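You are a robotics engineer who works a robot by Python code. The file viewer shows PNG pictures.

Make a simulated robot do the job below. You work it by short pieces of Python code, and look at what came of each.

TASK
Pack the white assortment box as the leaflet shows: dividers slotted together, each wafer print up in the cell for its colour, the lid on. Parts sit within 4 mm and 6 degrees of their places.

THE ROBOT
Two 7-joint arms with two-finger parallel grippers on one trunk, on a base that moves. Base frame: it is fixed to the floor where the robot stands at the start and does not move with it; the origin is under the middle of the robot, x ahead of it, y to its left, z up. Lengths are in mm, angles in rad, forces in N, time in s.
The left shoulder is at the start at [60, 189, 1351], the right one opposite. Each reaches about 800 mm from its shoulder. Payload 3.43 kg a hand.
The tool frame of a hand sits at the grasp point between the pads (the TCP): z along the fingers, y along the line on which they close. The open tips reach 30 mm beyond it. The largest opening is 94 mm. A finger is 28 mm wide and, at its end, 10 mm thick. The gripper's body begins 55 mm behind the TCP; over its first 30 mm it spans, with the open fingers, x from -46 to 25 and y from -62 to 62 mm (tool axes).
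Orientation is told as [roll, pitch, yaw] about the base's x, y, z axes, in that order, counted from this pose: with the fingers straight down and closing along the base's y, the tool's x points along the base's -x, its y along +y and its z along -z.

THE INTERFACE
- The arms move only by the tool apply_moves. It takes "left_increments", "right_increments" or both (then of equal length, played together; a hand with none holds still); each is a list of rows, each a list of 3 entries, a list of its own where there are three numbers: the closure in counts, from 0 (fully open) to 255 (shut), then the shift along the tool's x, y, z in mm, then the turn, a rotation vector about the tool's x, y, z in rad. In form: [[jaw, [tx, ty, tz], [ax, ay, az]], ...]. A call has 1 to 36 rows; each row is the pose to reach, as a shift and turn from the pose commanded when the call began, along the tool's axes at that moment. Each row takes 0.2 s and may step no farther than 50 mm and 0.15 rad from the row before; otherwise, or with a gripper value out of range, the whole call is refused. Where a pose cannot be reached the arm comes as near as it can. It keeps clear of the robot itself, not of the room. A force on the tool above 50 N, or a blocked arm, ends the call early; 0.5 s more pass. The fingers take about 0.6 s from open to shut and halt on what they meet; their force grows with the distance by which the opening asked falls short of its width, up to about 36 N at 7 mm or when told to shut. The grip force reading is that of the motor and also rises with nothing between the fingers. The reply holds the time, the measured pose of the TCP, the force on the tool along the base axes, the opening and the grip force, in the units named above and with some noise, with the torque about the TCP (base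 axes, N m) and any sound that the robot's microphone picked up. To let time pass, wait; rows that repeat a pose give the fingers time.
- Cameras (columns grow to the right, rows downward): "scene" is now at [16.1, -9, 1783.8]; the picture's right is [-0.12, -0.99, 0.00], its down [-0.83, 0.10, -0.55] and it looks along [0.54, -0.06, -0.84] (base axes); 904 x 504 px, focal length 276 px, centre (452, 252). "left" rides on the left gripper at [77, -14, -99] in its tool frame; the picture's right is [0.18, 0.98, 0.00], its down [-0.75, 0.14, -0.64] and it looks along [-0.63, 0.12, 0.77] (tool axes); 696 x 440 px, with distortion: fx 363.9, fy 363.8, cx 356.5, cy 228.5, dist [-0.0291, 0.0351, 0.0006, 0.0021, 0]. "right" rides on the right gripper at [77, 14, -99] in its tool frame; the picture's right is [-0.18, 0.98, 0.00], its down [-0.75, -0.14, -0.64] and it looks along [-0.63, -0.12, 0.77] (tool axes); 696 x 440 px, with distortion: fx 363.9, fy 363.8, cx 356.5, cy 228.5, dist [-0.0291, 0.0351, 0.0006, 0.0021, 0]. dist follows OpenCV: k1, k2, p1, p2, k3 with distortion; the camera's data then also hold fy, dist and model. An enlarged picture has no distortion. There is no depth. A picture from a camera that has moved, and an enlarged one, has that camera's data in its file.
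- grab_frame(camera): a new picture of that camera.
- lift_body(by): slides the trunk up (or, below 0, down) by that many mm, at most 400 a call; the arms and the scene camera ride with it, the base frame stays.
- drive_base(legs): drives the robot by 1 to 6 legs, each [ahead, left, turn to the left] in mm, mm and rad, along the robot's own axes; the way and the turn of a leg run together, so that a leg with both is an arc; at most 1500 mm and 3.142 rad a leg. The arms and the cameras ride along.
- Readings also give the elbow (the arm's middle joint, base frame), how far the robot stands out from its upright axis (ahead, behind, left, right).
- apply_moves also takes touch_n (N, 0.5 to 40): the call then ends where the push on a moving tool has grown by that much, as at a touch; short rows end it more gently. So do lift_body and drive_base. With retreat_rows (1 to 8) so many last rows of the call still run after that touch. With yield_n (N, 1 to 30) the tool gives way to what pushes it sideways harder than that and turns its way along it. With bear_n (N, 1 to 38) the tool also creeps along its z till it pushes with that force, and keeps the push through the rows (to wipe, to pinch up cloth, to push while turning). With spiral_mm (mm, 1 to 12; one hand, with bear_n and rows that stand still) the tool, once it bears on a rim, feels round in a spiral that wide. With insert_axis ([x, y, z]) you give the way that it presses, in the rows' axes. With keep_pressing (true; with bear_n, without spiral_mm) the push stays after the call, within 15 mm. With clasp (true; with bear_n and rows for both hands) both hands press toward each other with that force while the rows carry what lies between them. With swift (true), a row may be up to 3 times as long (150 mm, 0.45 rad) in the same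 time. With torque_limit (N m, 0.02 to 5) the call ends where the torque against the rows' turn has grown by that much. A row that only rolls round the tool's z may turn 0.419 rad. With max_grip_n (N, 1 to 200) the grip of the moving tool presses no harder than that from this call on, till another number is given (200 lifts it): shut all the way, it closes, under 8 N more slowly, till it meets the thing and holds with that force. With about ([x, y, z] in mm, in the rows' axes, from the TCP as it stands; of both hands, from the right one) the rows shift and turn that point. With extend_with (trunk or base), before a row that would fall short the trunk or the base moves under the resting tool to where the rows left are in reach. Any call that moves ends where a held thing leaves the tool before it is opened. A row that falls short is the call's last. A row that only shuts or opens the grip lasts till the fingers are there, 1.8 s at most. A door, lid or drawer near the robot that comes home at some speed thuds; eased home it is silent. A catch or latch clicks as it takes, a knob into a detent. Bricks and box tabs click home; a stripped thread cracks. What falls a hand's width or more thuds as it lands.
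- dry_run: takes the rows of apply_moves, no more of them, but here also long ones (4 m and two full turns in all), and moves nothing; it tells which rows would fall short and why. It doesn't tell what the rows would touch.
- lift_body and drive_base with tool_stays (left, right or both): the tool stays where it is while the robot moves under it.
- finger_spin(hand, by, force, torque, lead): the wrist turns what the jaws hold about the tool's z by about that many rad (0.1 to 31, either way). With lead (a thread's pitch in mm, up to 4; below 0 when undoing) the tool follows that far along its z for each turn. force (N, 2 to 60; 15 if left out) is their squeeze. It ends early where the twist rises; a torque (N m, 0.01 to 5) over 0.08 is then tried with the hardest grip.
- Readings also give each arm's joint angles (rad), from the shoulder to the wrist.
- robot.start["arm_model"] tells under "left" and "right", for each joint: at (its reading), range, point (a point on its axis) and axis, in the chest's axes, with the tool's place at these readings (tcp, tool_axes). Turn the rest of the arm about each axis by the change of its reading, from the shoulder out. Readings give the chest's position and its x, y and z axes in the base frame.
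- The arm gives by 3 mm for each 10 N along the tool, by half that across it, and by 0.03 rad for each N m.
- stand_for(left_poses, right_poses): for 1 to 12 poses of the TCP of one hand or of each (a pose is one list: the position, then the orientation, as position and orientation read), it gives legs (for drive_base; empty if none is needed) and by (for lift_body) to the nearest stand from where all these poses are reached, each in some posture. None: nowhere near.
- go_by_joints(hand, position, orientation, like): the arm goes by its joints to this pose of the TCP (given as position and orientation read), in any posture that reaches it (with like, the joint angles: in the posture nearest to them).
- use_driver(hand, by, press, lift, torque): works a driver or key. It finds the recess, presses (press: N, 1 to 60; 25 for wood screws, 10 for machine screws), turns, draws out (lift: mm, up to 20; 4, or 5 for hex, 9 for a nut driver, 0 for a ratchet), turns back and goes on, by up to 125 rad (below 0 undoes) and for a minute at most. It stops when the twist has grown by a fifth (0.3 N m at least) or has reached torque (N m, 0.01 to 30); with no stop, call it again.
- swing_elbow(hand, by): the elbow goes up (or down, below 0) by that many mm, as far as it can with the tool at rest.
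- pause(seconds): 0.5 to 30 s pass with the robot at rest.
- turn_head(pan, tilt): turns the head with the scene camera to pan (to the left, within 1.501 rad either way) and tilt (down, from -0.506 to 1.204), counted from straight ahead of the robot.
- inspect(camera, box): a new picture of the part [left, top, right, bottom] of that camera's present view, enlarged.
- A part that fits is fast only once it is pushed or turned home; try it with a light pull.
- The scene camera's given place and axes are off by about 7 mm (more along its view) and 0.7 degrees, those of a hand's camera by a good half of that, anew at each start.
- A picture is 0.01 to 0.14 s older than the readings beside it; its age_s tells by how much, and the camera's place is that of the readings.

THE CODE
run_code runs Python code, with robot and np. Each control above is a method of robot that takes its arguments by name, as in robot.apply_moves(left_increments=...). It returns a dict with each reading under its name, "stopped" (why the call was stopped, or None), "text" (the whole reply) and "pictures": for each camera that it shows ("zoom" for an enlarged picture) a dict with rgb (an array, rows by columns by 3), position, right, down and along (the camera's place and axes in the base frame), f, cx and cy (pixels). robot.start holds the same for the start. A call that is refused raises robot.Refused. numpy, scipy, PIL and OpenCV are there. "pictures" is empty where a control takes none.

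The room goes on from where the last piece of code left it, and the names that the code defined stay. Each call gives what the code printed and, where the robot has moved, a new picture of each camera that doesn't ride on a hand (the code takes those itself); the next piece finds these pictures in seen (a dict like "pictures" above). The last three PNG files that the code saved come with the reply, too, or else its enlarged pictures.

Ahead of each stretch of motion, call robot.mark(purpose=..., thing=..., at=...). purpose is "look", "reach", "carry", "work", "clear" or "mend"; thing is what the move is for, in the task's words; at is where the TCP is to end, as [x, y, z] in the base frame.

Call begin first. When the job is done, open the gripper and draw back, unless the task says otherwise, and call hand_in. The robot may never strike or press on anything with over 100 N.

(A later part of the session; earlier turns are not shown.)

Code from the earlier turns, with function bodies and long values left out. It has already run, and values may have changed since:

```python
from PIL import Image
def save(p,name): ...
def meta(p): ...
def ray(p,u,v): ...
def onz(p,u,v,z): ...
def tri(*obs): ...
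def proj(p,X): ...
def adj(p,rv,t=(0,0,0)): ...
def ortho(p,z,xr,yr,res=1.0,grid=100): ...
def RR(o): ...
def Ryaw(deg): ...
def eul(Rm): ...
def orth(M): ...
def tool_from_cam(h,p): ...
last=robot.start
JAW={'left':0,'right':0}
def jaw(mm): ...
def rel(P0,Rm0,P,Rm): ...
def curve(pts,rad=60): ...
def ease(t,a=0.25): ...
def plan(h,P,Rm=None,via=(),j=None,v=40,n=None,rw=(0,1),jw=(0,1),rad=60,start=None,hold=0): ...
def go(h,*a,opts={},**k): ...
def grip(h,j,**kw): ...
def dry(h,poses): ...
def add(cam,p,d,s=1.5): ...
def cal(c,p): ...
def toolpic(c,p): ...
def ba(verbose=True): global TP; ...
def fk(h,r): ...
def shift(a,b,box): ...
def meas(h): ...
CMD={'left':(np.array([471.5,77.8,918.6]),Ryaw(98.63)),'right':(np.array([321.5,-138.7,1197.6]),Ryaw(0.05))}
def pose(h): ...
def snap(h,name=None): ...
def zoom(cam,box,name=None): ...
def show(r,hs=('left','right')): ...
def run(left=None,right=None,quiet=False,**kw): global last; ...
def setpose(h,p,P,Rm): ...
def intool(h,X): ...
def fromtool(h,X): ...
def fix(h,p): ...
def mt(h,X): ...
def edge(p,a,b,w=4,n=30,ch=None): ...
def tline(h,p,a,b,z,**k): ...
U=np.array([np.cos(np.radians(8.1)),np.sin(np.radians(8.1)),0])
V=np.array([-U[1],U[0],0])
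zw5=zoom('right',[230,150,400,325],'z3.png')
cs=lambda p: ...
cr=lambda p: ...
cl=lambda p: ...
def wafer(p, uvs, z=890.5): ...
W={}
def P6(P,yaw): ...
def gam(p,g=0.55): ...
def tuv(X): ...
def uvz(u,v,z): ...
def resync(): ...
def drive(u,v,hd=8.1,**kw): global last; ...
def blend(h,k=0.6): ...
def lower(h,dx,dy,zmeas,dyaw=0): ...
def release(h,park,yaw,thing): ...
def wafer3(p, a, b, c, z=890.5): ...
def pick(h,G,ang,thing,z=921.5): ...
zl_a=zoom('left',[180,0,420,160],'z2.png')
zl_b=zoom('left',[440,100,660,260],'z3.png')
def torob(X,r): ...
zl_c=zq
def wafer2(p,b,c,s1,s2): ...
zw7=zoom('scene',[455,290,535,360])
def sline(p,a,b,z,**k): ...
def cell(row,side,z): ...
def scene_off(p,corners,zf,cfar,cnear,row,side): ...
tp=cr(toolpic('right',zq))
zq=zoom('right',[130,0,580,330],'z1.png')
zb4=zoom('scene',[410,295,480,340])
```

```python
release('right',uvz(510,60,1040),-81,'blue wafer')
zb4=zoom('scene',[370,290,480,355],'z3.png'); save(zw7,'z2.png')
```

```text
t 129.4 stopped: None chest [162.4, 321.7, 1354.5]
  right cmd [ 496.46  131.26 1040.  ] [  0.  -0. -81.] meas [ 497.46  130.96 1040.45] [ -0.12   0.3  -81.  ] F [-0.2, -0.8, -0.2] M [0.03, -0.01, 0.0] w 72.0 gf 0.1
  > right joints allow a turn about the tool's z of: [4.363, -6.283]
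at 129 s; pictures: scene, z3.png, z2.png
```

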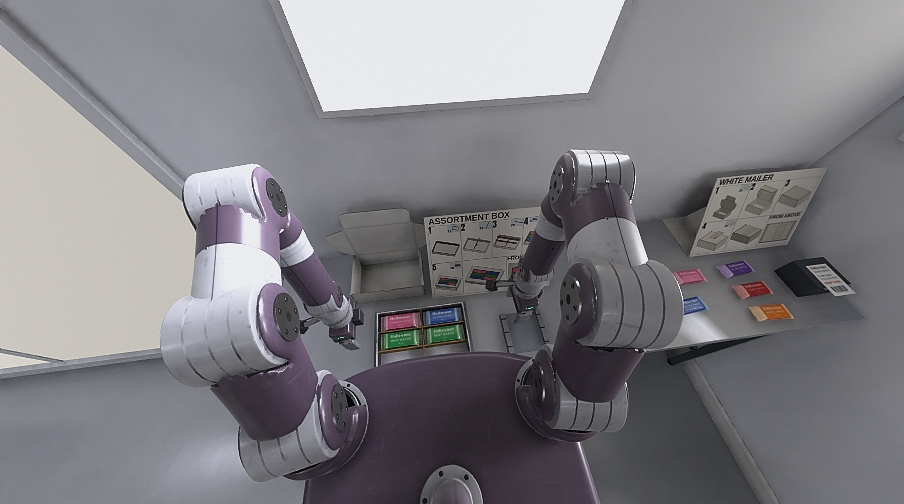

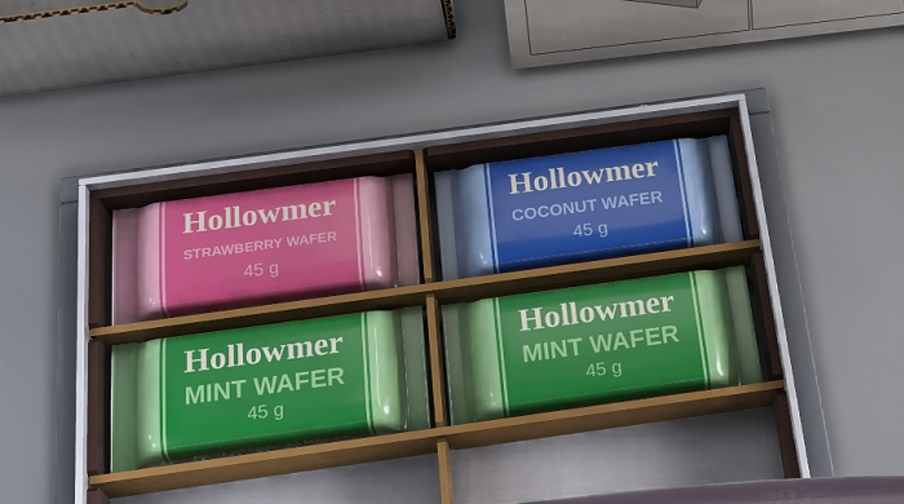

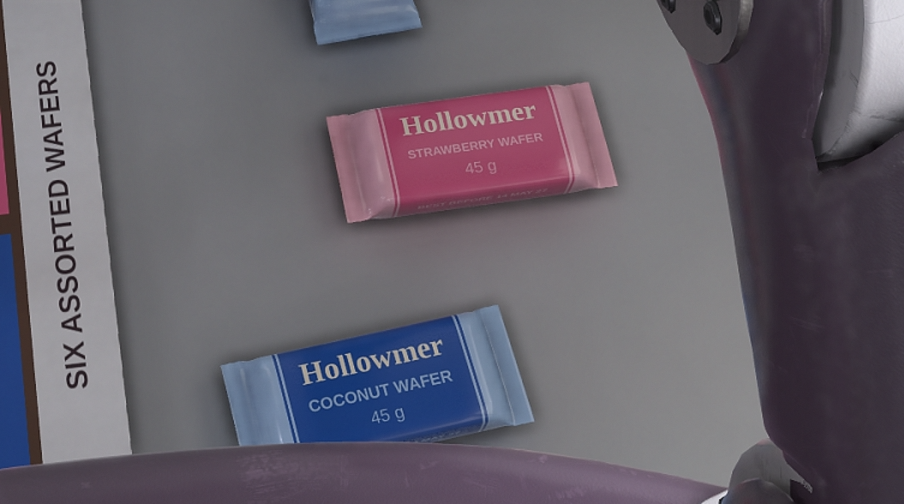

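```python
W['p2']=wafer(cs(zw7),[(588,81),(618,185),(325,117),(347,224)])
W['b1']=wafer3(cs(zw7),(219,366),(497,305),(534,422))
G=W['b1'][0]
robot.mark(purpose='reach',thing='blue wafer',at=[G[0],G[1],921])
drive(190,-520)
dry('left',[((G[0],G[1]+8,985),Ryaw(-77)),((G[0],G[1],921),Ryaw(-77))])
print(tuv(CMD['left'][0]),tuv(CMD['right'][0]))
Ln2=snap('left','l1.png'); zl_s2=zoom('scene',[345,260,445,365],'z2.png')
```

```text
centre [ 670.74 -542.19  890.5 ] len 128.8 w 52.5 52.8 dir 99.1
centre [ 557.79 -491.9   890.5 ] len 128.7 w 52.5 dir -77.0
t 133.9 stopped: None chest [252.1, -497.9, 1354.6]
  left cmd [ 510.27 -234.97 1039.2 ] [  0.03   0.01 -79.42] meas [ 510.27 -234.97 1039.2 ] [  0.03   0.01 -79.42] F [-0.7, 0.5, 0.1] M [-0.03, -0.01, 0.03] w 71.9 gf 0.1
  right cmd [ 586.53 -689.76 1041.1 ] [ -0.11   0.15 -81.12] meas [ 586.53 -689.76 1041.1 ] [ -0.11   0.15 -81.12] F [-0.3, 0.0, 0.3] M [0.0, -0.02, 0.01] w 72.0 gf 0.1
base uv [ 177.65 -527.49] 6.7609019825437136
every row is in reach
[ 472.07 -304.52 1039.2 ] [ 483.49 -765.52 1041.1 ]
at 134 s; pictures: scene, l1.png, z2.png
```

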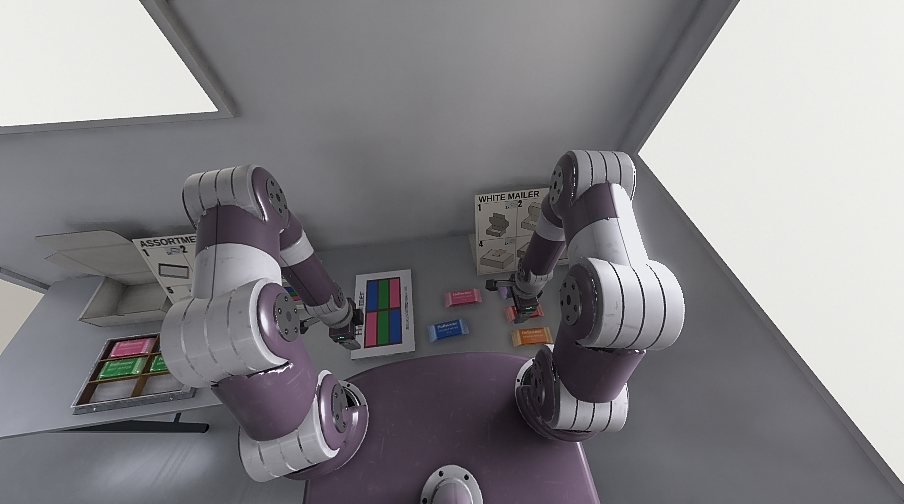

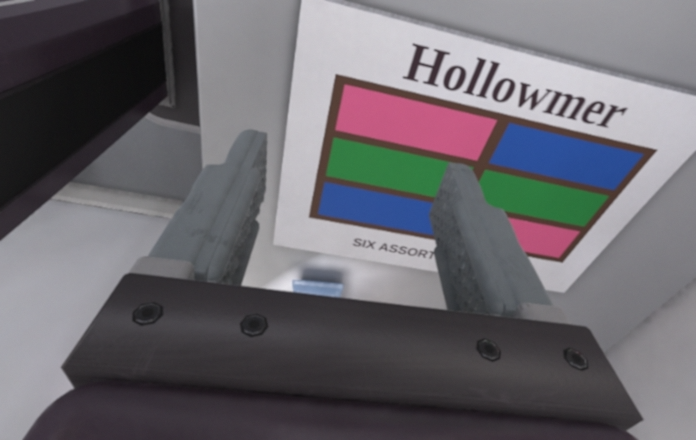

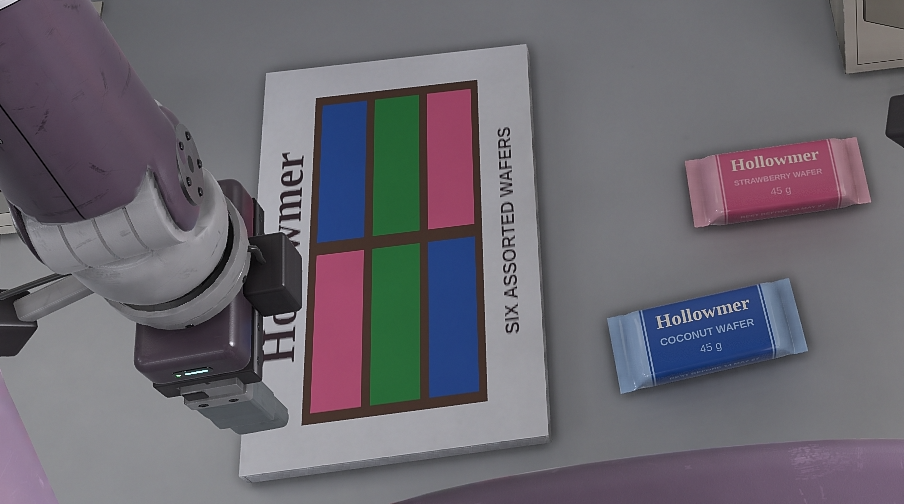

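```python
Gp,ap=wafer(cs(zl_s2),[(856,136),(872,202),(684,161),(695,229)])
Gb,ab=wafer(cs(zl_s2),[(788,278),(808,350),(607,319),(621,394)])
def fetch(h,G,ang,thing,park,dest):
    robot.mark(purpose='reach',thing=thing,at=[float(G[0]),float(G[1]),921])
    go(h,(G[0],G[1],921),Ryaw(ang),via=[(G[0],G[1],1000)],j=jaw(68),v=35,rad=50)
    grip(h,255,max_grip_n=12); assert 46<last[h+'_grip_width']<53
    zg_=meas(h)[0][2]
    robot.mark(purpose='carry',thing=thing,at=dest.tolist())
    go(h,park,Ryaw(-82),via=[(G[0],G[1],1000)],rad=40)
    return zg_
Gb=(Gb+W['b1'][0])/2; Gp=(Gp+W['p2'][0])/2
zgl=fetch('left',Gb,-77,'blue wafer',uvz(445,-390,1020),cell(-1,1,946))
snap('left','l1.png')
zgr=fetch('right',Gp,-80.9,'pink wafer',uvz(470,-700,1020),cell(-1,-1,946))
snap('right','r1.png');
```

```text
centre [ 671.13 -542.19  890.5 ] len 128.8 w 53.1 53.4 dir 99.3
centre [ 558.56 -492.1   890.5 ] len 128.1 w 51.8 51.9 dir 103.3
t 137.9 stopped: None chest [251.8, -500.0, 1354.4]
  left cmd [ 558.18 -492.    921.  ] [  0.  -0. -77.] meas [ 559.1  -492.36  921.95] [  0.01   0.12 -77.19] F [-0.2, 0.7, -0.4] M [0.0, -0.01, -0.03] w 69.0 gf 0.0
  > left joints allow a turn about the tool's z of: [5.061, -6.283]
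t 139.7 stopped: None chest [251.7, -499.8, 1354.4]
  left cmd [ 558.18 -492.    921.  ] [  0.  -0. -77.] meas [ 559.38 -492.39  922.11] [ -0.01   0.22 -77.16] F [0.0, 0.0, 2.3] M [0.08, -0.05, 0.01] w 49.6 gf 10.8
  > left joints allow a turn about the tool's z of: [5.061, -6.283]
t 142.5 stopped: None chest [251.7, -499.2, 1354.0]
  left cmd [ 495.51 -323.41 1020.  ] [  0.  -0. -82.] meas [ 494.57 -324.52 1021.74] [  0.11   0.21 -81.85] F [0.1, 0.3, -0.7] M [0.01, 0.01, 0.0] w 49.6 gf 10.7
  > left joints allow a turn about the tool's z of: [1.571, -4.363]
t 145.0 stopped: None chest [252.4, -498.5, 1355.1]
  right cmd [ 670.93 -542.19  921.  ] [  0.   -0.  -80.9] meas [ 669.9  -543.19  920.61] [  0.02  -0.   -80.83] F [-0.2, 0.0, 0.1] M [0.0, -0.01, 0.02] w 68.9 gf 0.1
  > right joints allow a turn about the tool's z of: [1.396, -4.887]
t 146.7 stopped: None chest [252.5, -498.5, 1355.1]
  right cmd [ 670.93 -542.19  921.  ] [  0.   -0.  -80.9] meas [ 670.34 -542.75  920.76] [ -0.21   0.05 -80.76] F [0.5, -0.1, -0.4] M [0.03, 0.02, 0.01] w 49.5 gf 9.7
  > right joints allow a turn about the tool's z of: [1.222, -4.712]
t 148.6 stopped: None chest [251.6, -498.7, 1358.5]
  right cmd [ 563.94 -626.79 1020.  ] [  0.  -0. -82.] meas [ 562.58 -626.68 1019.89] [  0.14   0.16 -81.81] F [1.1, 0.2, -0.6] M [-0.03, -0.01, 0.01] w 49.5 gf 10.3
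  > right joints allow a turn about the tool's z of: [1.222, -4.538]
at 149 s; pictures: scene, l1.png, r1.png
```

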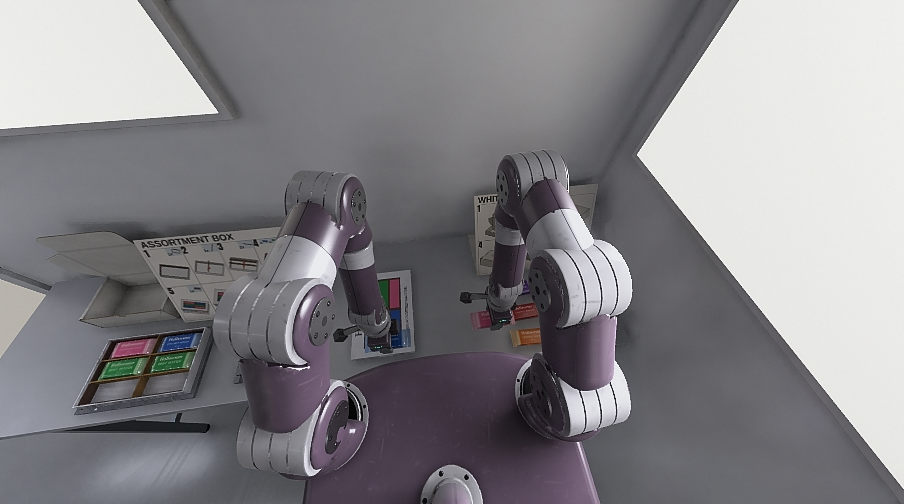

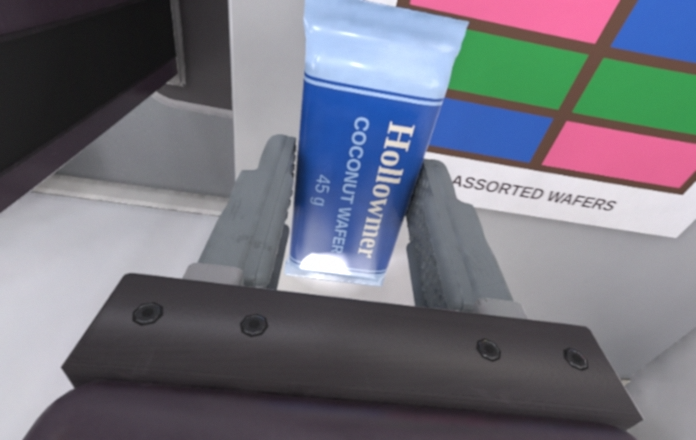

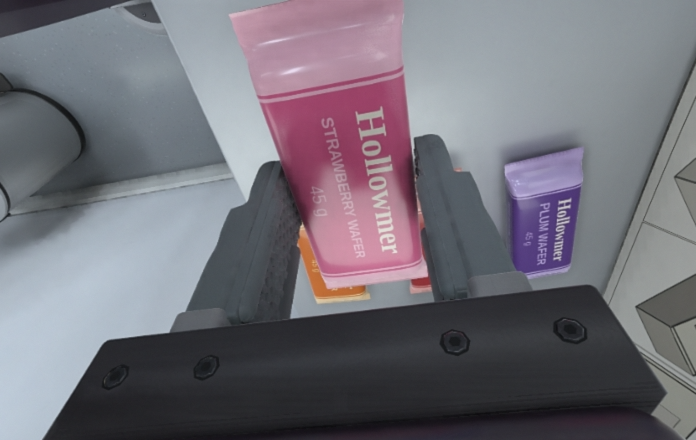

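```python
robot.mark(purpose='carry',thing='blue wafer',at=cell(-1,1,946).tolist())
drive(150,275)
go('left',cell(-1,1,964)+1.0*V,Ryaw(-81.9),via=[cell(-1,1,990)],v=30)
zq=zoom('left',[130,0,650,330],'z1.png')
zb4=zoom('scene',[370,280,480,350],'z3.png')
```

```text
t 153.3 stopped: None chest [106.6, 289.7, 1358.1]
  left cmd [ 342.83  474.39 1021.27] [  0.02  -0.08 -79.65] meas [ 342.83  474.39 1021.27] [  0.02  -0.08 -79.65] F [0.1, 0.8, 0.4] M [-0.04, 0.02, 0.0] w 49.6 gf 11.0
  right cmd [ 421.98  174.04 1020.1 ] [  0.09   0.04 -79.57] meas [ 421.98  174.04 1020.1 ] [  0.09   0.04 -79.57] F [0.2, -0.4, -0.7] M [0.01, 0.01, -0.01] w 49.5 gf 10.0
base uv [143.46 274.12] 8.88084582452776
t 154.7 stopped: None chest [106.0, 289.2, 1358.3]
  left cmd [375.44 467.74 964.  ] [  0.    0.  -81.9] meas [375.   466.71 964.35] [ -0.15   0.07 -81.97] F [-0.8, -0.1, 0.0] M [0.03, 0.01, -0.03] w 49.6 gf 10.7
  > left joints allow a turn about the tool's z of: [1.571, -4.363]
at 155 s; pictures: scene, z1.png, z3.png
```

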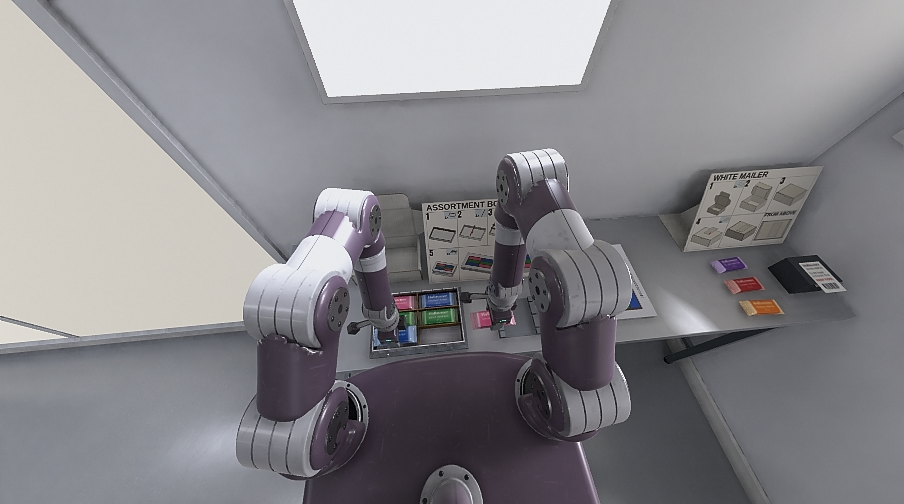

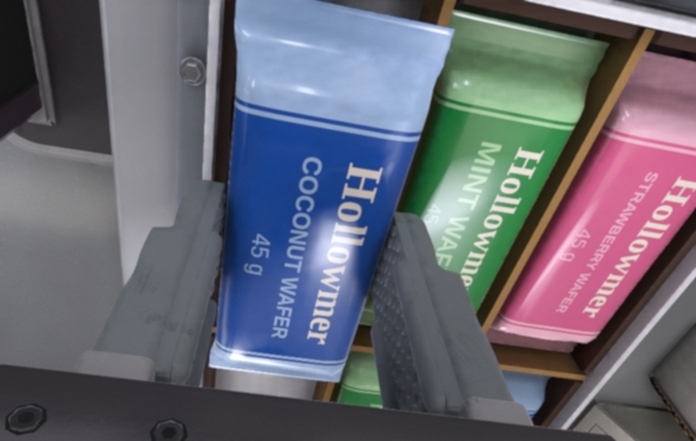

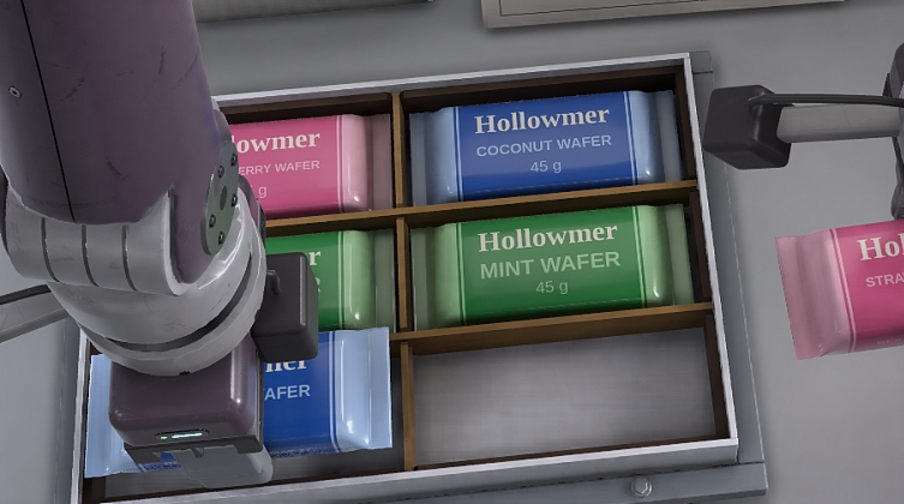

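```python
tp=cl(toolpic('left',zq))
wafer3(tp,(455,28),(339,382),(208,365),zgl-890.5)
tline('left',zq,(656,31),(487,335),56.3); tline('left',zq,(503,369),(583,380),56.3)
scene_off(zb4,[(388,326),(391,448),(91,355),(84,478)],964.35-(zgl-890.5),(399,212),(404,336),-1,1)
```

```text
centre [-1.   -0.34 31.61] len 129.9 w 53.5 dir 179.9
[655.22  30.57] [485.39 334.11] [69.92 90.73 56.3 ] [-51.19  91.27  56.3 ] ang -0.26
[503.61 364.59] [582.74 381.9 ] [-68.24 107.75  56.3 ] [-73.04 151.08  56.3 ] ang 6.33
centre [375.02 466.74 932.74] len 128.3 w 52.8 52.3 dir 98.0
box centre [443.17 406.99 908.  ] scene du,dv [ 0.35 -0.16]
at 155 s; pictures: none, as the robot has not moved
```

```python
lower('left',0.2,0.7,945.5)
zq=zoom('left',[130,0,580,330],'z1.png')
zb4=zoom('scene',[365,312,435,357]); Image.fromarray(gam(zb4,0.65)).save('z3.png')
```

```text
t 156.5 stopped: None chest [106.2, 289.2, 1358.4]
  left cmd [376.1  468.04 945.15] [  0.    0.  -81.9] meas [376.63 466.31 945.58] [ -0.25   0.09 -81.96] F [0.6, 0.4, 2.5] M [0.0, 0.13, 0.01] w 49.1 gf 10.6
  > left joints allow a turn about the tool's z of: [1.571, -4.363]
at 157 s; pictures: scene, z1.png, z3.png
```

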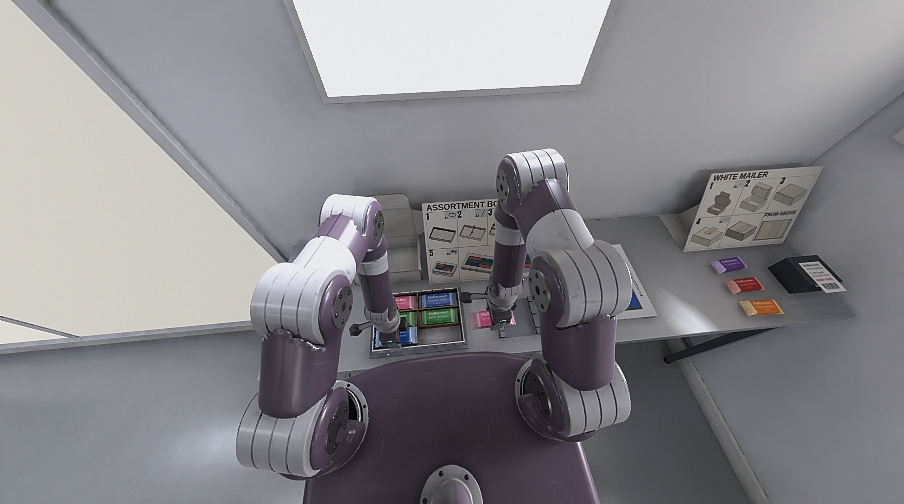

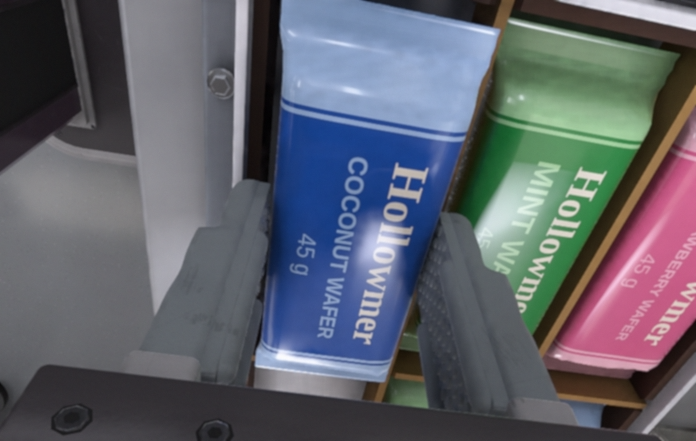

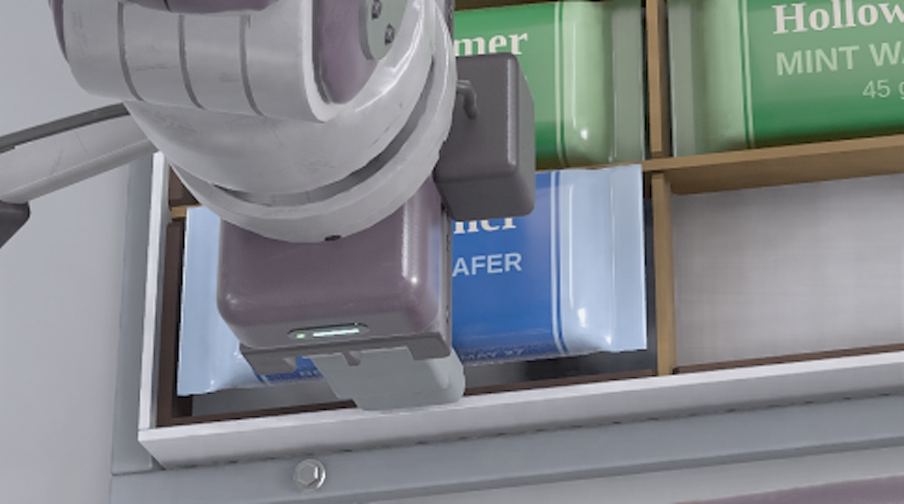

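```python
sline(zb4,(672,157),(900,133),908); sline(zb4,(470,390),(650,370),908,w=3); sline(zb4,(652,176),(658,372),908); sline(zb4,(181,230),(171,400),908,w=2)
print('fin corners',[tuv(onz(cs(zb4),*uv,914)) for uv in [(641,165),(647,349),(187,208),(177,395)]])
```

```text
[672.   157.04] [900.14 134.36] [468.38 336.05 908.  ] [468.47 270.03 908.  ]
[469.68 387.12] [649.82 368.38] [409.02 394.16 908.  ] [409.11 344.37 908.  ]
[651.39 176.02] [657.75 372.01] [463.41 342.15 908.  ] [407.9  342.21 908.  ]
[183.65 230.16] [171.05 400.  ] [461.08 475.1  908.  ] [413.8 476.2 908. ]
fin corners [array([464.88, 344.47, 914.  ]), array([412.8 , 344.42, 914.  ]), array([465.35, 473.03, 914.  ]), array([413.29, 473.19, 914.  ])]
at 157 s; pictures: none, as the robot has not moved
```

```python
run(left=[[255,[0,-1.5,-0.8],[0,0,0]]])
release('left',uvz(430,500,1040),-60,'blue wafer')
robot.mark(purpose='carry',thing='pink wafer',at=cell(-1,-1,946).tolist())
go('right',cell(-1,-1,962)+1.0*V,Ryaw(-81.9),via=[cell(-1,-1,995)],v=35)
zq=zoom('right',[130,0,650,330],'z1.png')
zb4=zoom('scene',[370,285,480,355],'z3.png')
```

```text
t 157.0 stopped: None chest [106.4, 289.2, 1358.4]
  left cmd [374.62 467.83 945.95] [  0.    0.  -81.9] meas [375.48 466.21 946.06] [ -0.2    0.04 -81.94] F [2.3, 0.2, 2.4] M [-0.01, 0.0, 0.02] w 49.1 gf 10.5
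  > left joints allow a turn about the tool's z of: [1.571, -4.363]
t 159.1 stopped: None chest [105.7, 289.4, 1358.3]
  left cmd [ 355.26  555.6  1040.  ] [  0.  -0. -60.] meas [ 355.56  555.14 1040.54] [  0.04  -0.08 -59.98] F [0.3, -0.3, -0.2] M [0.0, 0.01, 0.01] w 71.7 gf 0.0
  > left joints allow a turn about the tool's z of: [1.571, -4.363]
t 161.0 stopped: None chest [106.7, 290.3, 1358.0]
  right cmd [394.74 332.11 962.  ] [ -0.    0.  -81.9] meas [394.81 331.61 961.83] [ -0.17  -0.24 -81.86] F [-1.0, -0.5, -0.2] M [0.03, -0.05, -0.01] w 49.5 gf 9.2
  > right joints allow a turn about the tool's z of: [0.698, -6.283]
at 161 s; pictures: scene, z1.png, z3.png
```

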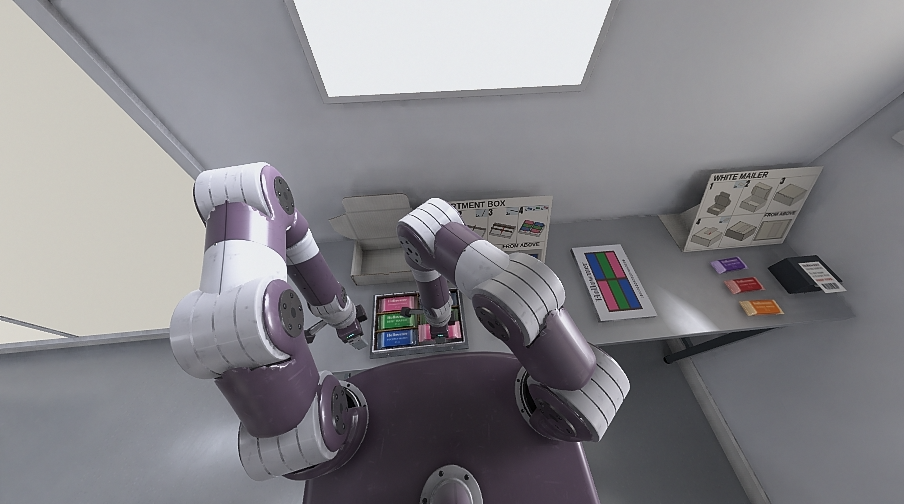

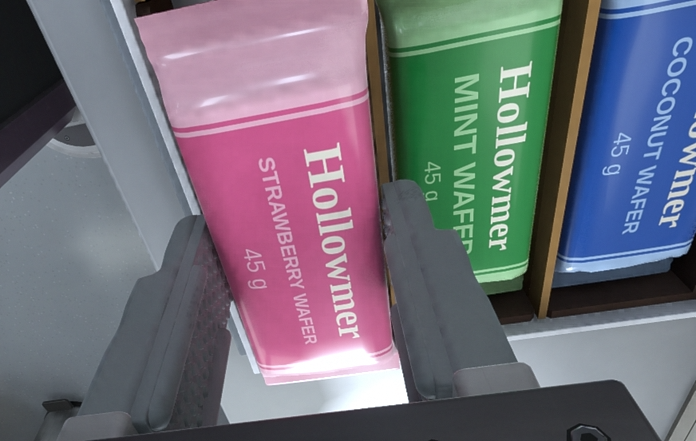

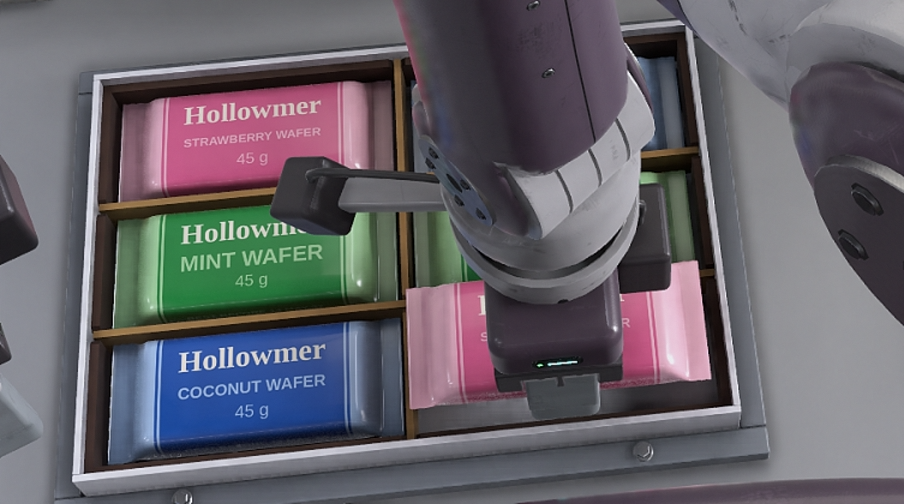

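```python
tp=cr(toolpic('right',zq))
c,a=wafer3(tp,(135,19),(266,385),(400,369),zgr-890.5)
A,B=tline('right',zq,(600,2),(546,315),53.8)
Wc,a=wafer(cs(zb4),[(697,260),(712,378),(405,290),(410,409)],961.8-(zgr-890.5))
d=tuv(onz(cs(zb4),405,304.5,908)-68.6*V-29.35*U-Wc)[:2]; dyh=(A[1]+B[1])/2-30.85-58.7-c[1]; print(d,dyh)
assert np.abs(d).max()<4
lower('right',d[1],0.7*d[0]+0.3*dyh,946.5)
zq=zoom('right',[130,0,580,330],'z1.png')
zb4=zoom('scene',[405,312,475,357]); Image.fromarray(gam(zb4,0.65)).save('z3.png')
```

```text
centre [ 0.79 -0.03 30.26] len 128.5 w 52.8 dir -179.7
[600.43   2.07] [545.91 314.98] [43.43 89.48 53.8 ] [-68.7   89.01  53.8 ] ang 0.24
centre [394.48 332.93 931.54] len 128.7 w 52.2 51.7 dir 98.3
[-2.16 -1.83] -0.2772251473513663
t 162.7 stopped: None chest [106.5, 290.4, 1358.0]
  right cmd [393.42 330.07 946.67] [ -0.    0.  -81.9] meas [392.78 329.56 946.38] [ -0.15  -0.21 -81.85] F [0.8, 0.7, -0.6] M [-0.02, 0.01, 0.01] w 49.5 gf 9.2
  > right joints allow a turn about the tool's z of: [0.698, -6.283]
at 163 s; pictures: scene, z1.png, z3.png
```

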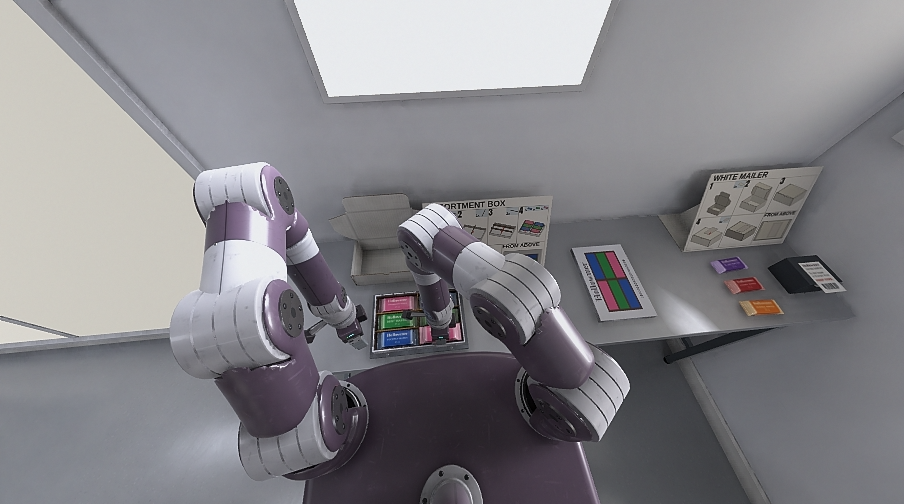

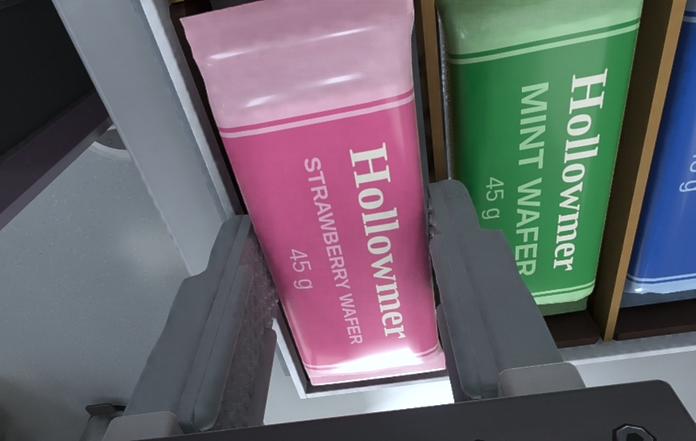

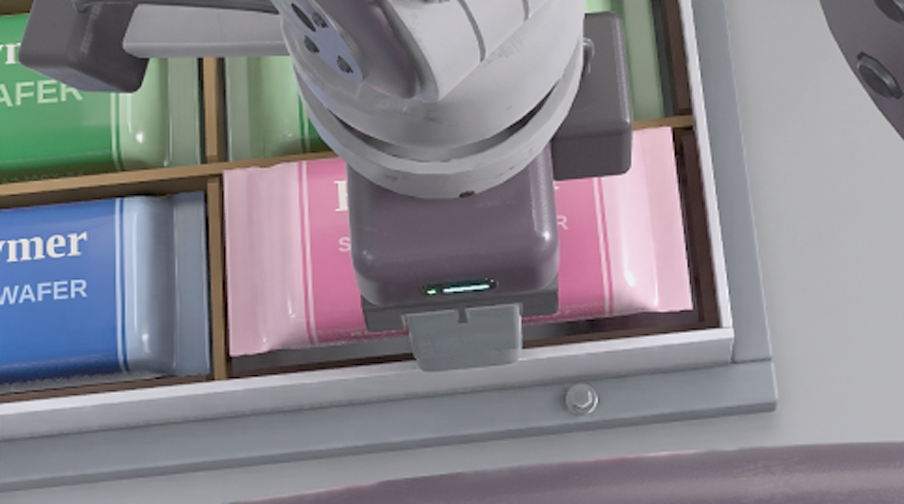

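```python
sline(zb4,(230,161),(330,151),908,w=2.5); sline(zb4,(208,180),(214,378),908)
F=[tuv(onz(cs(zb4),*uv,916)) for uv in [(222,170),(231,356),(671,126),(692,310)]]; print(F)
assert 461.5<F[0][0]<465 and 334.5<F[0][1]<338.7
release('right',uvz(500,130,1040),-20,'pink wafer')
zbox=zoom('scene',[365,283,475,362],'z3.png')
zl_s2c=cs(zl_s2)
print('near +y top',tri((cl(zl_a),106,38),(zl_s2c,239,476),(cr(zw5),388,42)),'bot',tri((cl(zl_a),130,24),(zl_s2c,250,483),(cr(zw5),388,26)))
print('far +y top',tri((cl(zl_b),549,128),(cl(zl_c),162,127),(zl_s2c,266,72)),'bot',tri((cl(zl_b),514,99),(cl(zl_c),174,113)))
print('print',tri((cl(zl_b),375,223),(cl(zl_c),76,195),(zl_s2c,317,98)),tri((cl(zl_a),211,250),(zl_s2c,302,425),(cr(zw5),337,106)))
print('-y',tri((cl(Ln2),274,245),(zl_s2c,548,435)),tri((cl(Ln2),565,293),(zl_s2c,527,44)))
```

```text
[230.   161.03] [329.98 150.84] [466.83 335.37 908.  ] [466.94 306.52 908.  ]
[206.67 180.04] [208.93 378.15] [461.93 342.24 908.  ] [406.03 343.49 908.  ]
[array([461.7, 337.1, 916. ]), array([409.22, 336.52, 916.  ]), array([461.69, 208.13, 916.  ]), array([408.99, 208.41, 916.  ])]
t 166.1 stopped: None chest [105.8, 289.0, 1359.1]
  right cmd [ 476.7   199.15 1040.  ] [ -0.  -0. -20.] meas [ 474.86  199.25 1040.49] [  0.4   -0.03 -20.3 ] F [-1.3, -0.4, -1.0] M [0.02, -0.01, -0.01] w 72.6 gf 0.1
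  > right joints allow a turn about the tool's z of: [5.061, -6.283]
near +y top (array([ 463.71, -196.2 ,  896.66]), [0.2, 1.0, 0.9]) bot (array([ 463.82, -197.16,  878.3 ]), [0.9, 0.6, 0.5])
far +y top (array([ 754.91, -156.74,  897.11]), [0.9, 1.1, 1.2]) bot (array([ 754.21, -156.97,  879.32]), [0.4, 0.4])
print (array([ 733.29, -198.92,  897.72]), [0.2, 0.8, 0.7]) (array([ 495.21, -230.88,  897.53]), [0.2, 1.0, 0.9])
-y (array([ 490.33, -390.38,  898.13]), [0.2, 0.2]) (array([ 781.22, -352.01,  898.04]), [0.2, 0.2])
at 166 s; pictures: scene, z3.png
```

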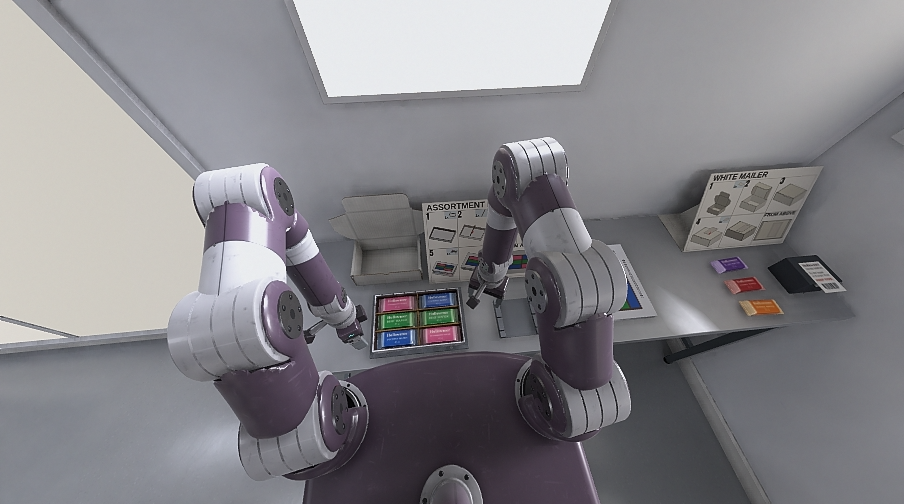

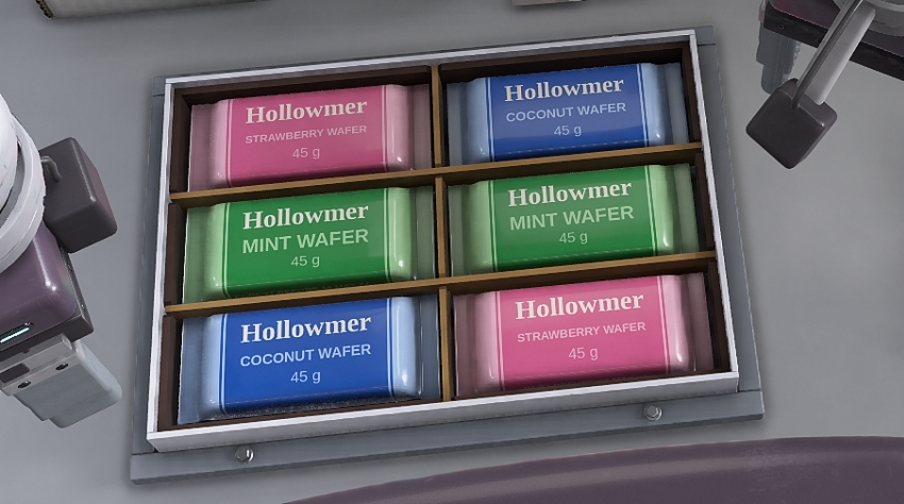

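```python
BOXC=np.array([tuv(onz(cs(zbox),*uv,915.5)) for uv in [(163,77),(695,29),(739,376),(147,438)]]); print(BOXC,BOXC.mean(0))
print('screws',[tuv(onz(cs(zbox),*uv,892)) for uv in [(244,453),(653,411)]])
LC=np.array([622.5,-273.8,0]); LA=7.62; D=np.array([np.cos(np.radians(LA)),np.sin(np.radians(LA)),0])
PL=LC-D*(146.8+14+5); PR=LC+D*(146.8+14+5); Z=lambda z:np.array([0,0,z])
print(tuv(PL),tuv(PR))
robot.mark(purpose='reach',thing='lid',at=(PR+Z(912)).tolist())
drive(205,-305)
def dry2(seq):
    a={}
    for i,h in enumerate(('left','right')):
        P0,Rm0=pose(h); a[h+'_increments']=[[JAW[h],*rel(P0,Rm0,*s[i])] for s in seq]
    print(robot.dry_run(**a)['text'])
def pair(C,yaw,z,half=160.8):
    d=np.array([np.cos(np.radians(yaw)),np.sin(np.radians(yaw)),0]); C=np.array([C[0],C[1],z]); return ((C-half*d,Ryaw(yaw)),(C+half*d,Ryaw(yaw)))
CE=uvz(520,-325,0)
dry2([pair(LC,LA,970,168),pair(LC,LA,912,165),pair(LC,LA,975)]+[pair(LC+(CE-LC)*t,LA-89.5*t,985) for t in np.linspace(0.1,1,10)])
print(tuv(CMD['left'][0]),tuv(CMD['right'][0]))
```

```text
[[588.88 484.81 915.5 ]
 [588.74 197.83 915.5 ]
 [401.03 197.66 915.5 ]
 [400.4  482.46 915.5 ]] [494.76 340.69 915.5 ]
screws [array([394.84, 440.9 , 892.  ]), array([394.71, 240.34, 892.  ])]
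[ 411.92 -357.39    0.  ] [ 743.51 -360.17    0.  ]
t 169.3 stopped: None chest [248.4, -282.4, 1357.8]
  left cmd [ 503.07  -20.19 1040.61] [  0.11   0.16 -61.09] meas [ 503.07  -20.19 1040.61] [  0.11   0.16 -61.09] F [-0.2, 0.0, 0.0] M [0.0, -0.02, 0.01] w 71.7 gf 0.0
  right cmd [ 615.9  -378.13 1039.76] [  0.26   0.09 -20.99] meas [ 615.9  -378.13 1039.76] [  0.26   0.09 -20.99] F [0.2, -0.7, 0.5] M [0.03, 0.04, 0.0] w 72.6 gf 0.1
base uv [ 202.99 -314.64] 7.734930234266114
every row is in reach
[ 495.21  -90.88 1040.61] [ 556.48 -461.14 1039.76]
at 169 s; pictures: scene
```

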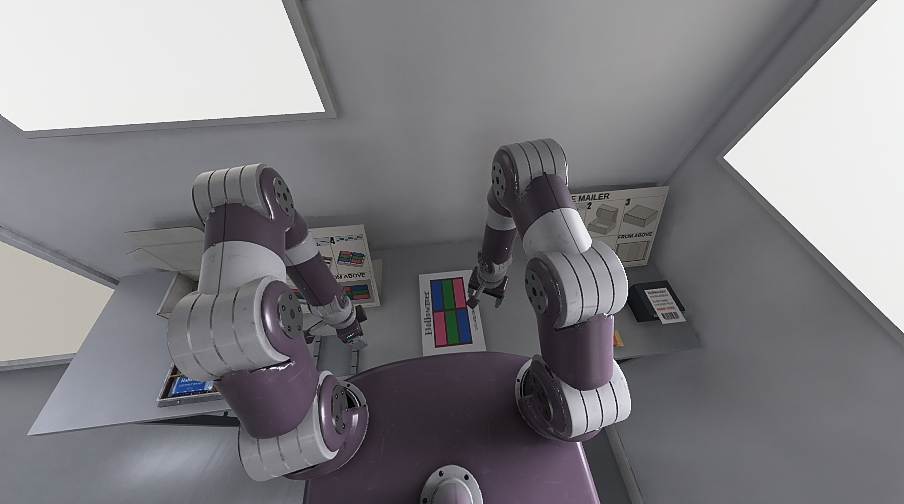

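```python
robot.mark(purpose='reach',thing='lid',at=(PR+Z(912)).tolist())
(a,Ra),(b,Rb)=pair(LC,LA,940,166)
run(left=plan('left',a,Ra,via=[a+Z(40)],j=jaw(84),n=14,rw=(0,0.85)),right=plan('right',b,Rb,via=[b+Z(40)],j=jaw(84),n=14,rw=(0,0.85)))
ql=zoom('left',[0,0,696,440],'z1.png'); qr=zoom('right',[0,0,696,440],'z2.png')
```

```text
t 174.2 stopped: None chest [248.0, -279.8, 1354.3]
  left cmd [ 457.97 -295.81  940.  ] [ 0.   -0.    7.62] meas [ 456.93 -295.17  939.07] [0.02 0.08 7.78] F [0.1, 0.1, 0.1] M [0.01, -0.03, -0.01] w 83.5 gf 0.0
  right cmd [ 787.03 -251.79  940.  ] [-0.   -0.    7.62] meas [ 785.88 -251.62  938.64] [ 0.13 -0.04  7.81] F [-0.1, 0.3, 0.4] M [-0.04, 0.0, 0.03] w 84.4 gf 0.1
  > left joints allow a turn about the tool's z of: [6.283, -4.712]
  > right joints allow a turn about the tool's z of: [2.618, -3.316]
at 174 s; pictures: scene, z1.png, z2.png
```

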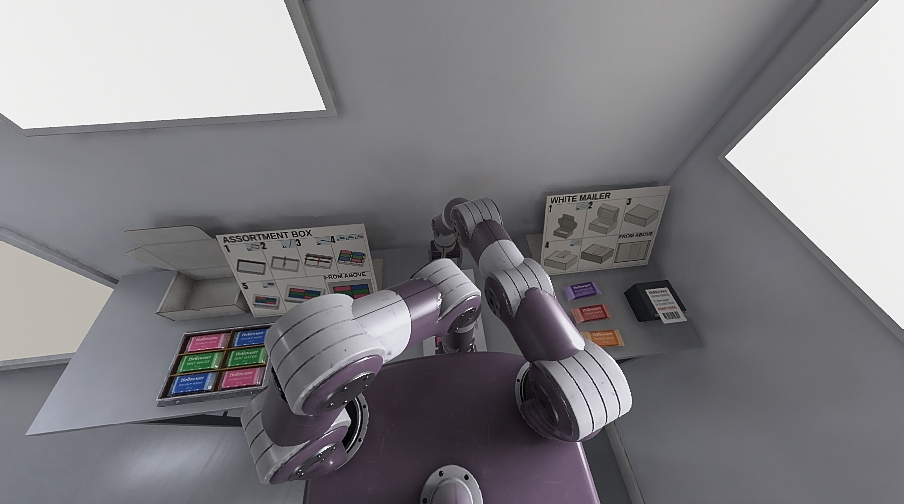

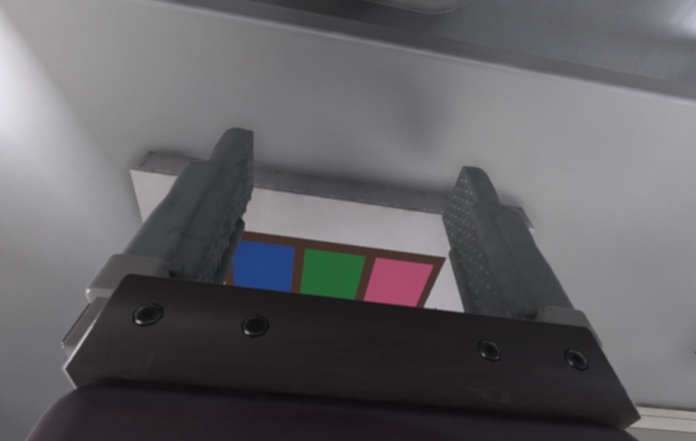

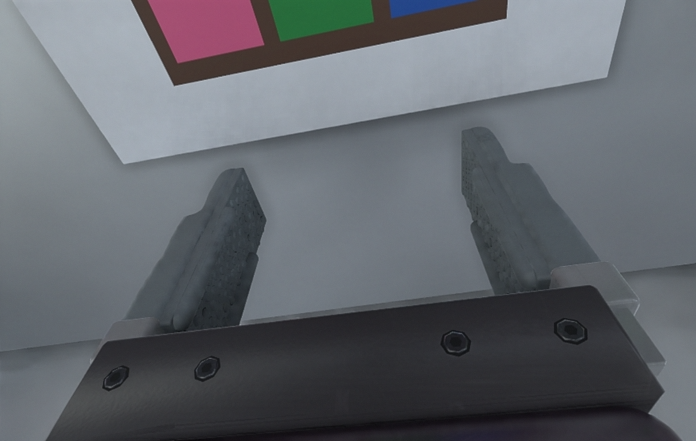

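```python
tl=cl(toolpic('left',ql)); tr=cr(toolpic('right',qr))
for z in (40,41.6,43): print(z,'L',onz(tl,130,170,z),onz(tl,535,227,z),'bot',onz(tl,148,152,z+18.5),onz(tl,523,208,z+18.5),'R',onz(tr,124,164,z),onz(tr,608,77,z))
print(last['left_joint angles'],last['right_joint angles'],last['left_elbow'],last['right_elbow'])
```

```text
40 L [-19.15 -98.75  40.  ] [-18.5   94.61  40.  ] bot [-20.06 -99.13  58.5 ] [-20.03  95.89  58.5 ] R [ 20.65 -96.37  40.  ] [19.92 97.59 40.  ]
41.6 L [-20.27 -99.72  41.6 ] [-19.61  95.84  41.6 ] bot [-21.06 -99.99  60.1 ] [-21.03  96.99  60.1 ] R [ 19.98 -97.69  41.6 ] [19.24 98.55 41.6 ]
43 L [ -21.25 -100.56   43.  ] [-20.58  96.91  43.  ] bot [ -21.94 -100.75   61.5 ] [-21.91  97.95  61.5 ] R [ 19.39 -98.85  43.  ] [18.65 99.38 43.  ]
[-1.011, 0.627, 1.168, 1.347, 0.026, 0.0, 0.981] [-0.29, 1.578, -0.209, 1.194, 0.002, 0.578, 0.29] [436.3, -267.9, 1415.6] [621.7, -323.9, 1353.2]
at 174 s; pictures: none, as the robot has not moved
```

```python
a=fromtool('left',(-3.5,-1.8,27.3))[0]; b=fromtool('right',(2.8,0.4,26.9))[0]
robot.mark(purpose='reach',thing='lid',at=b.tolist())
run(left=plan('left',a,via=[fromtool('left',(-1.5,-1.8,18))[0]],n=6,rad=8),right=plan('right',b,via=[fromtool('right',(1,0.4,18))[0]],n=6,rad=8),touch_n=5)
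assert last['stopped'] is None
still=[[jaw(84),[0,0,0],[0,0,0]]]*3
run(left=still,right=still,clasp=True,bear_n=8)
ql=zoom('left',[0,0,696,440],'z1.png'); qr=zoom('right',[0,0,696,440],'z2.png')
print(np.linalg.norm(meas('left')[0]-meas('right')[0]))
```

```text
t 176.1 stopped: None chest [247.9, -279.7, 1354.2]
  left cmd [ 461.67 -297.13  912.7 ] [ 0.   -0.    7.62] meas [ 460.43 -295.48  912.41] [0.03 0.08 7.67] F [-0.4, -0.1, 0.6] M [-0.02, -0.02, -0.01] w 83.5 gf 0.0
  right cmd [ 784.21 -251.76  913.1 ] [-0.   -0.    7.62] meas [ 784.24 -251.14  912.05] [ 0.12 -0.1   7.78] F [-0.4, 1.1, -0.3] M [0.0, -0.02, 0.01] w 84.4 gf 0.1
  > left joints allow a turn about the tool's z of: [6.283, -4.887]
  > right joints allow a turn about the tool's z of: [2.618, -3.316]
t 177.2 stopped: None chest [248.1, -279.8, 1354.2]
  left cmd [ 465.14 -294.92  913.09] [0.22 0.23 7.64] meas [ 463.9  -293.27  912.8 ] [0.25 0.31 7.69] F [-9.6, -2.0, 0.4] M [-0.04, 0.16, 0.01] w 83.5 gf 0.0
  right cmd [ 782.04 -250.83  915.03] [ 0.04 -0.67  7.51] meas [ 782.08 -250.2   913.98] [ 0.16 -0.77  7.67] F [9.2, 1.3, -1.0] M [0.04, -0.12, -0.04] w 84.4 gf 0.1
  > left joints allow a turn about the tool's z of: [6.283, -4.887]
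  > right joints allow a turn about the tool's z of: [2.618, -3.316]
321.08396876811895
at 177 s; pictures: scene, z1.png, z2.png
```

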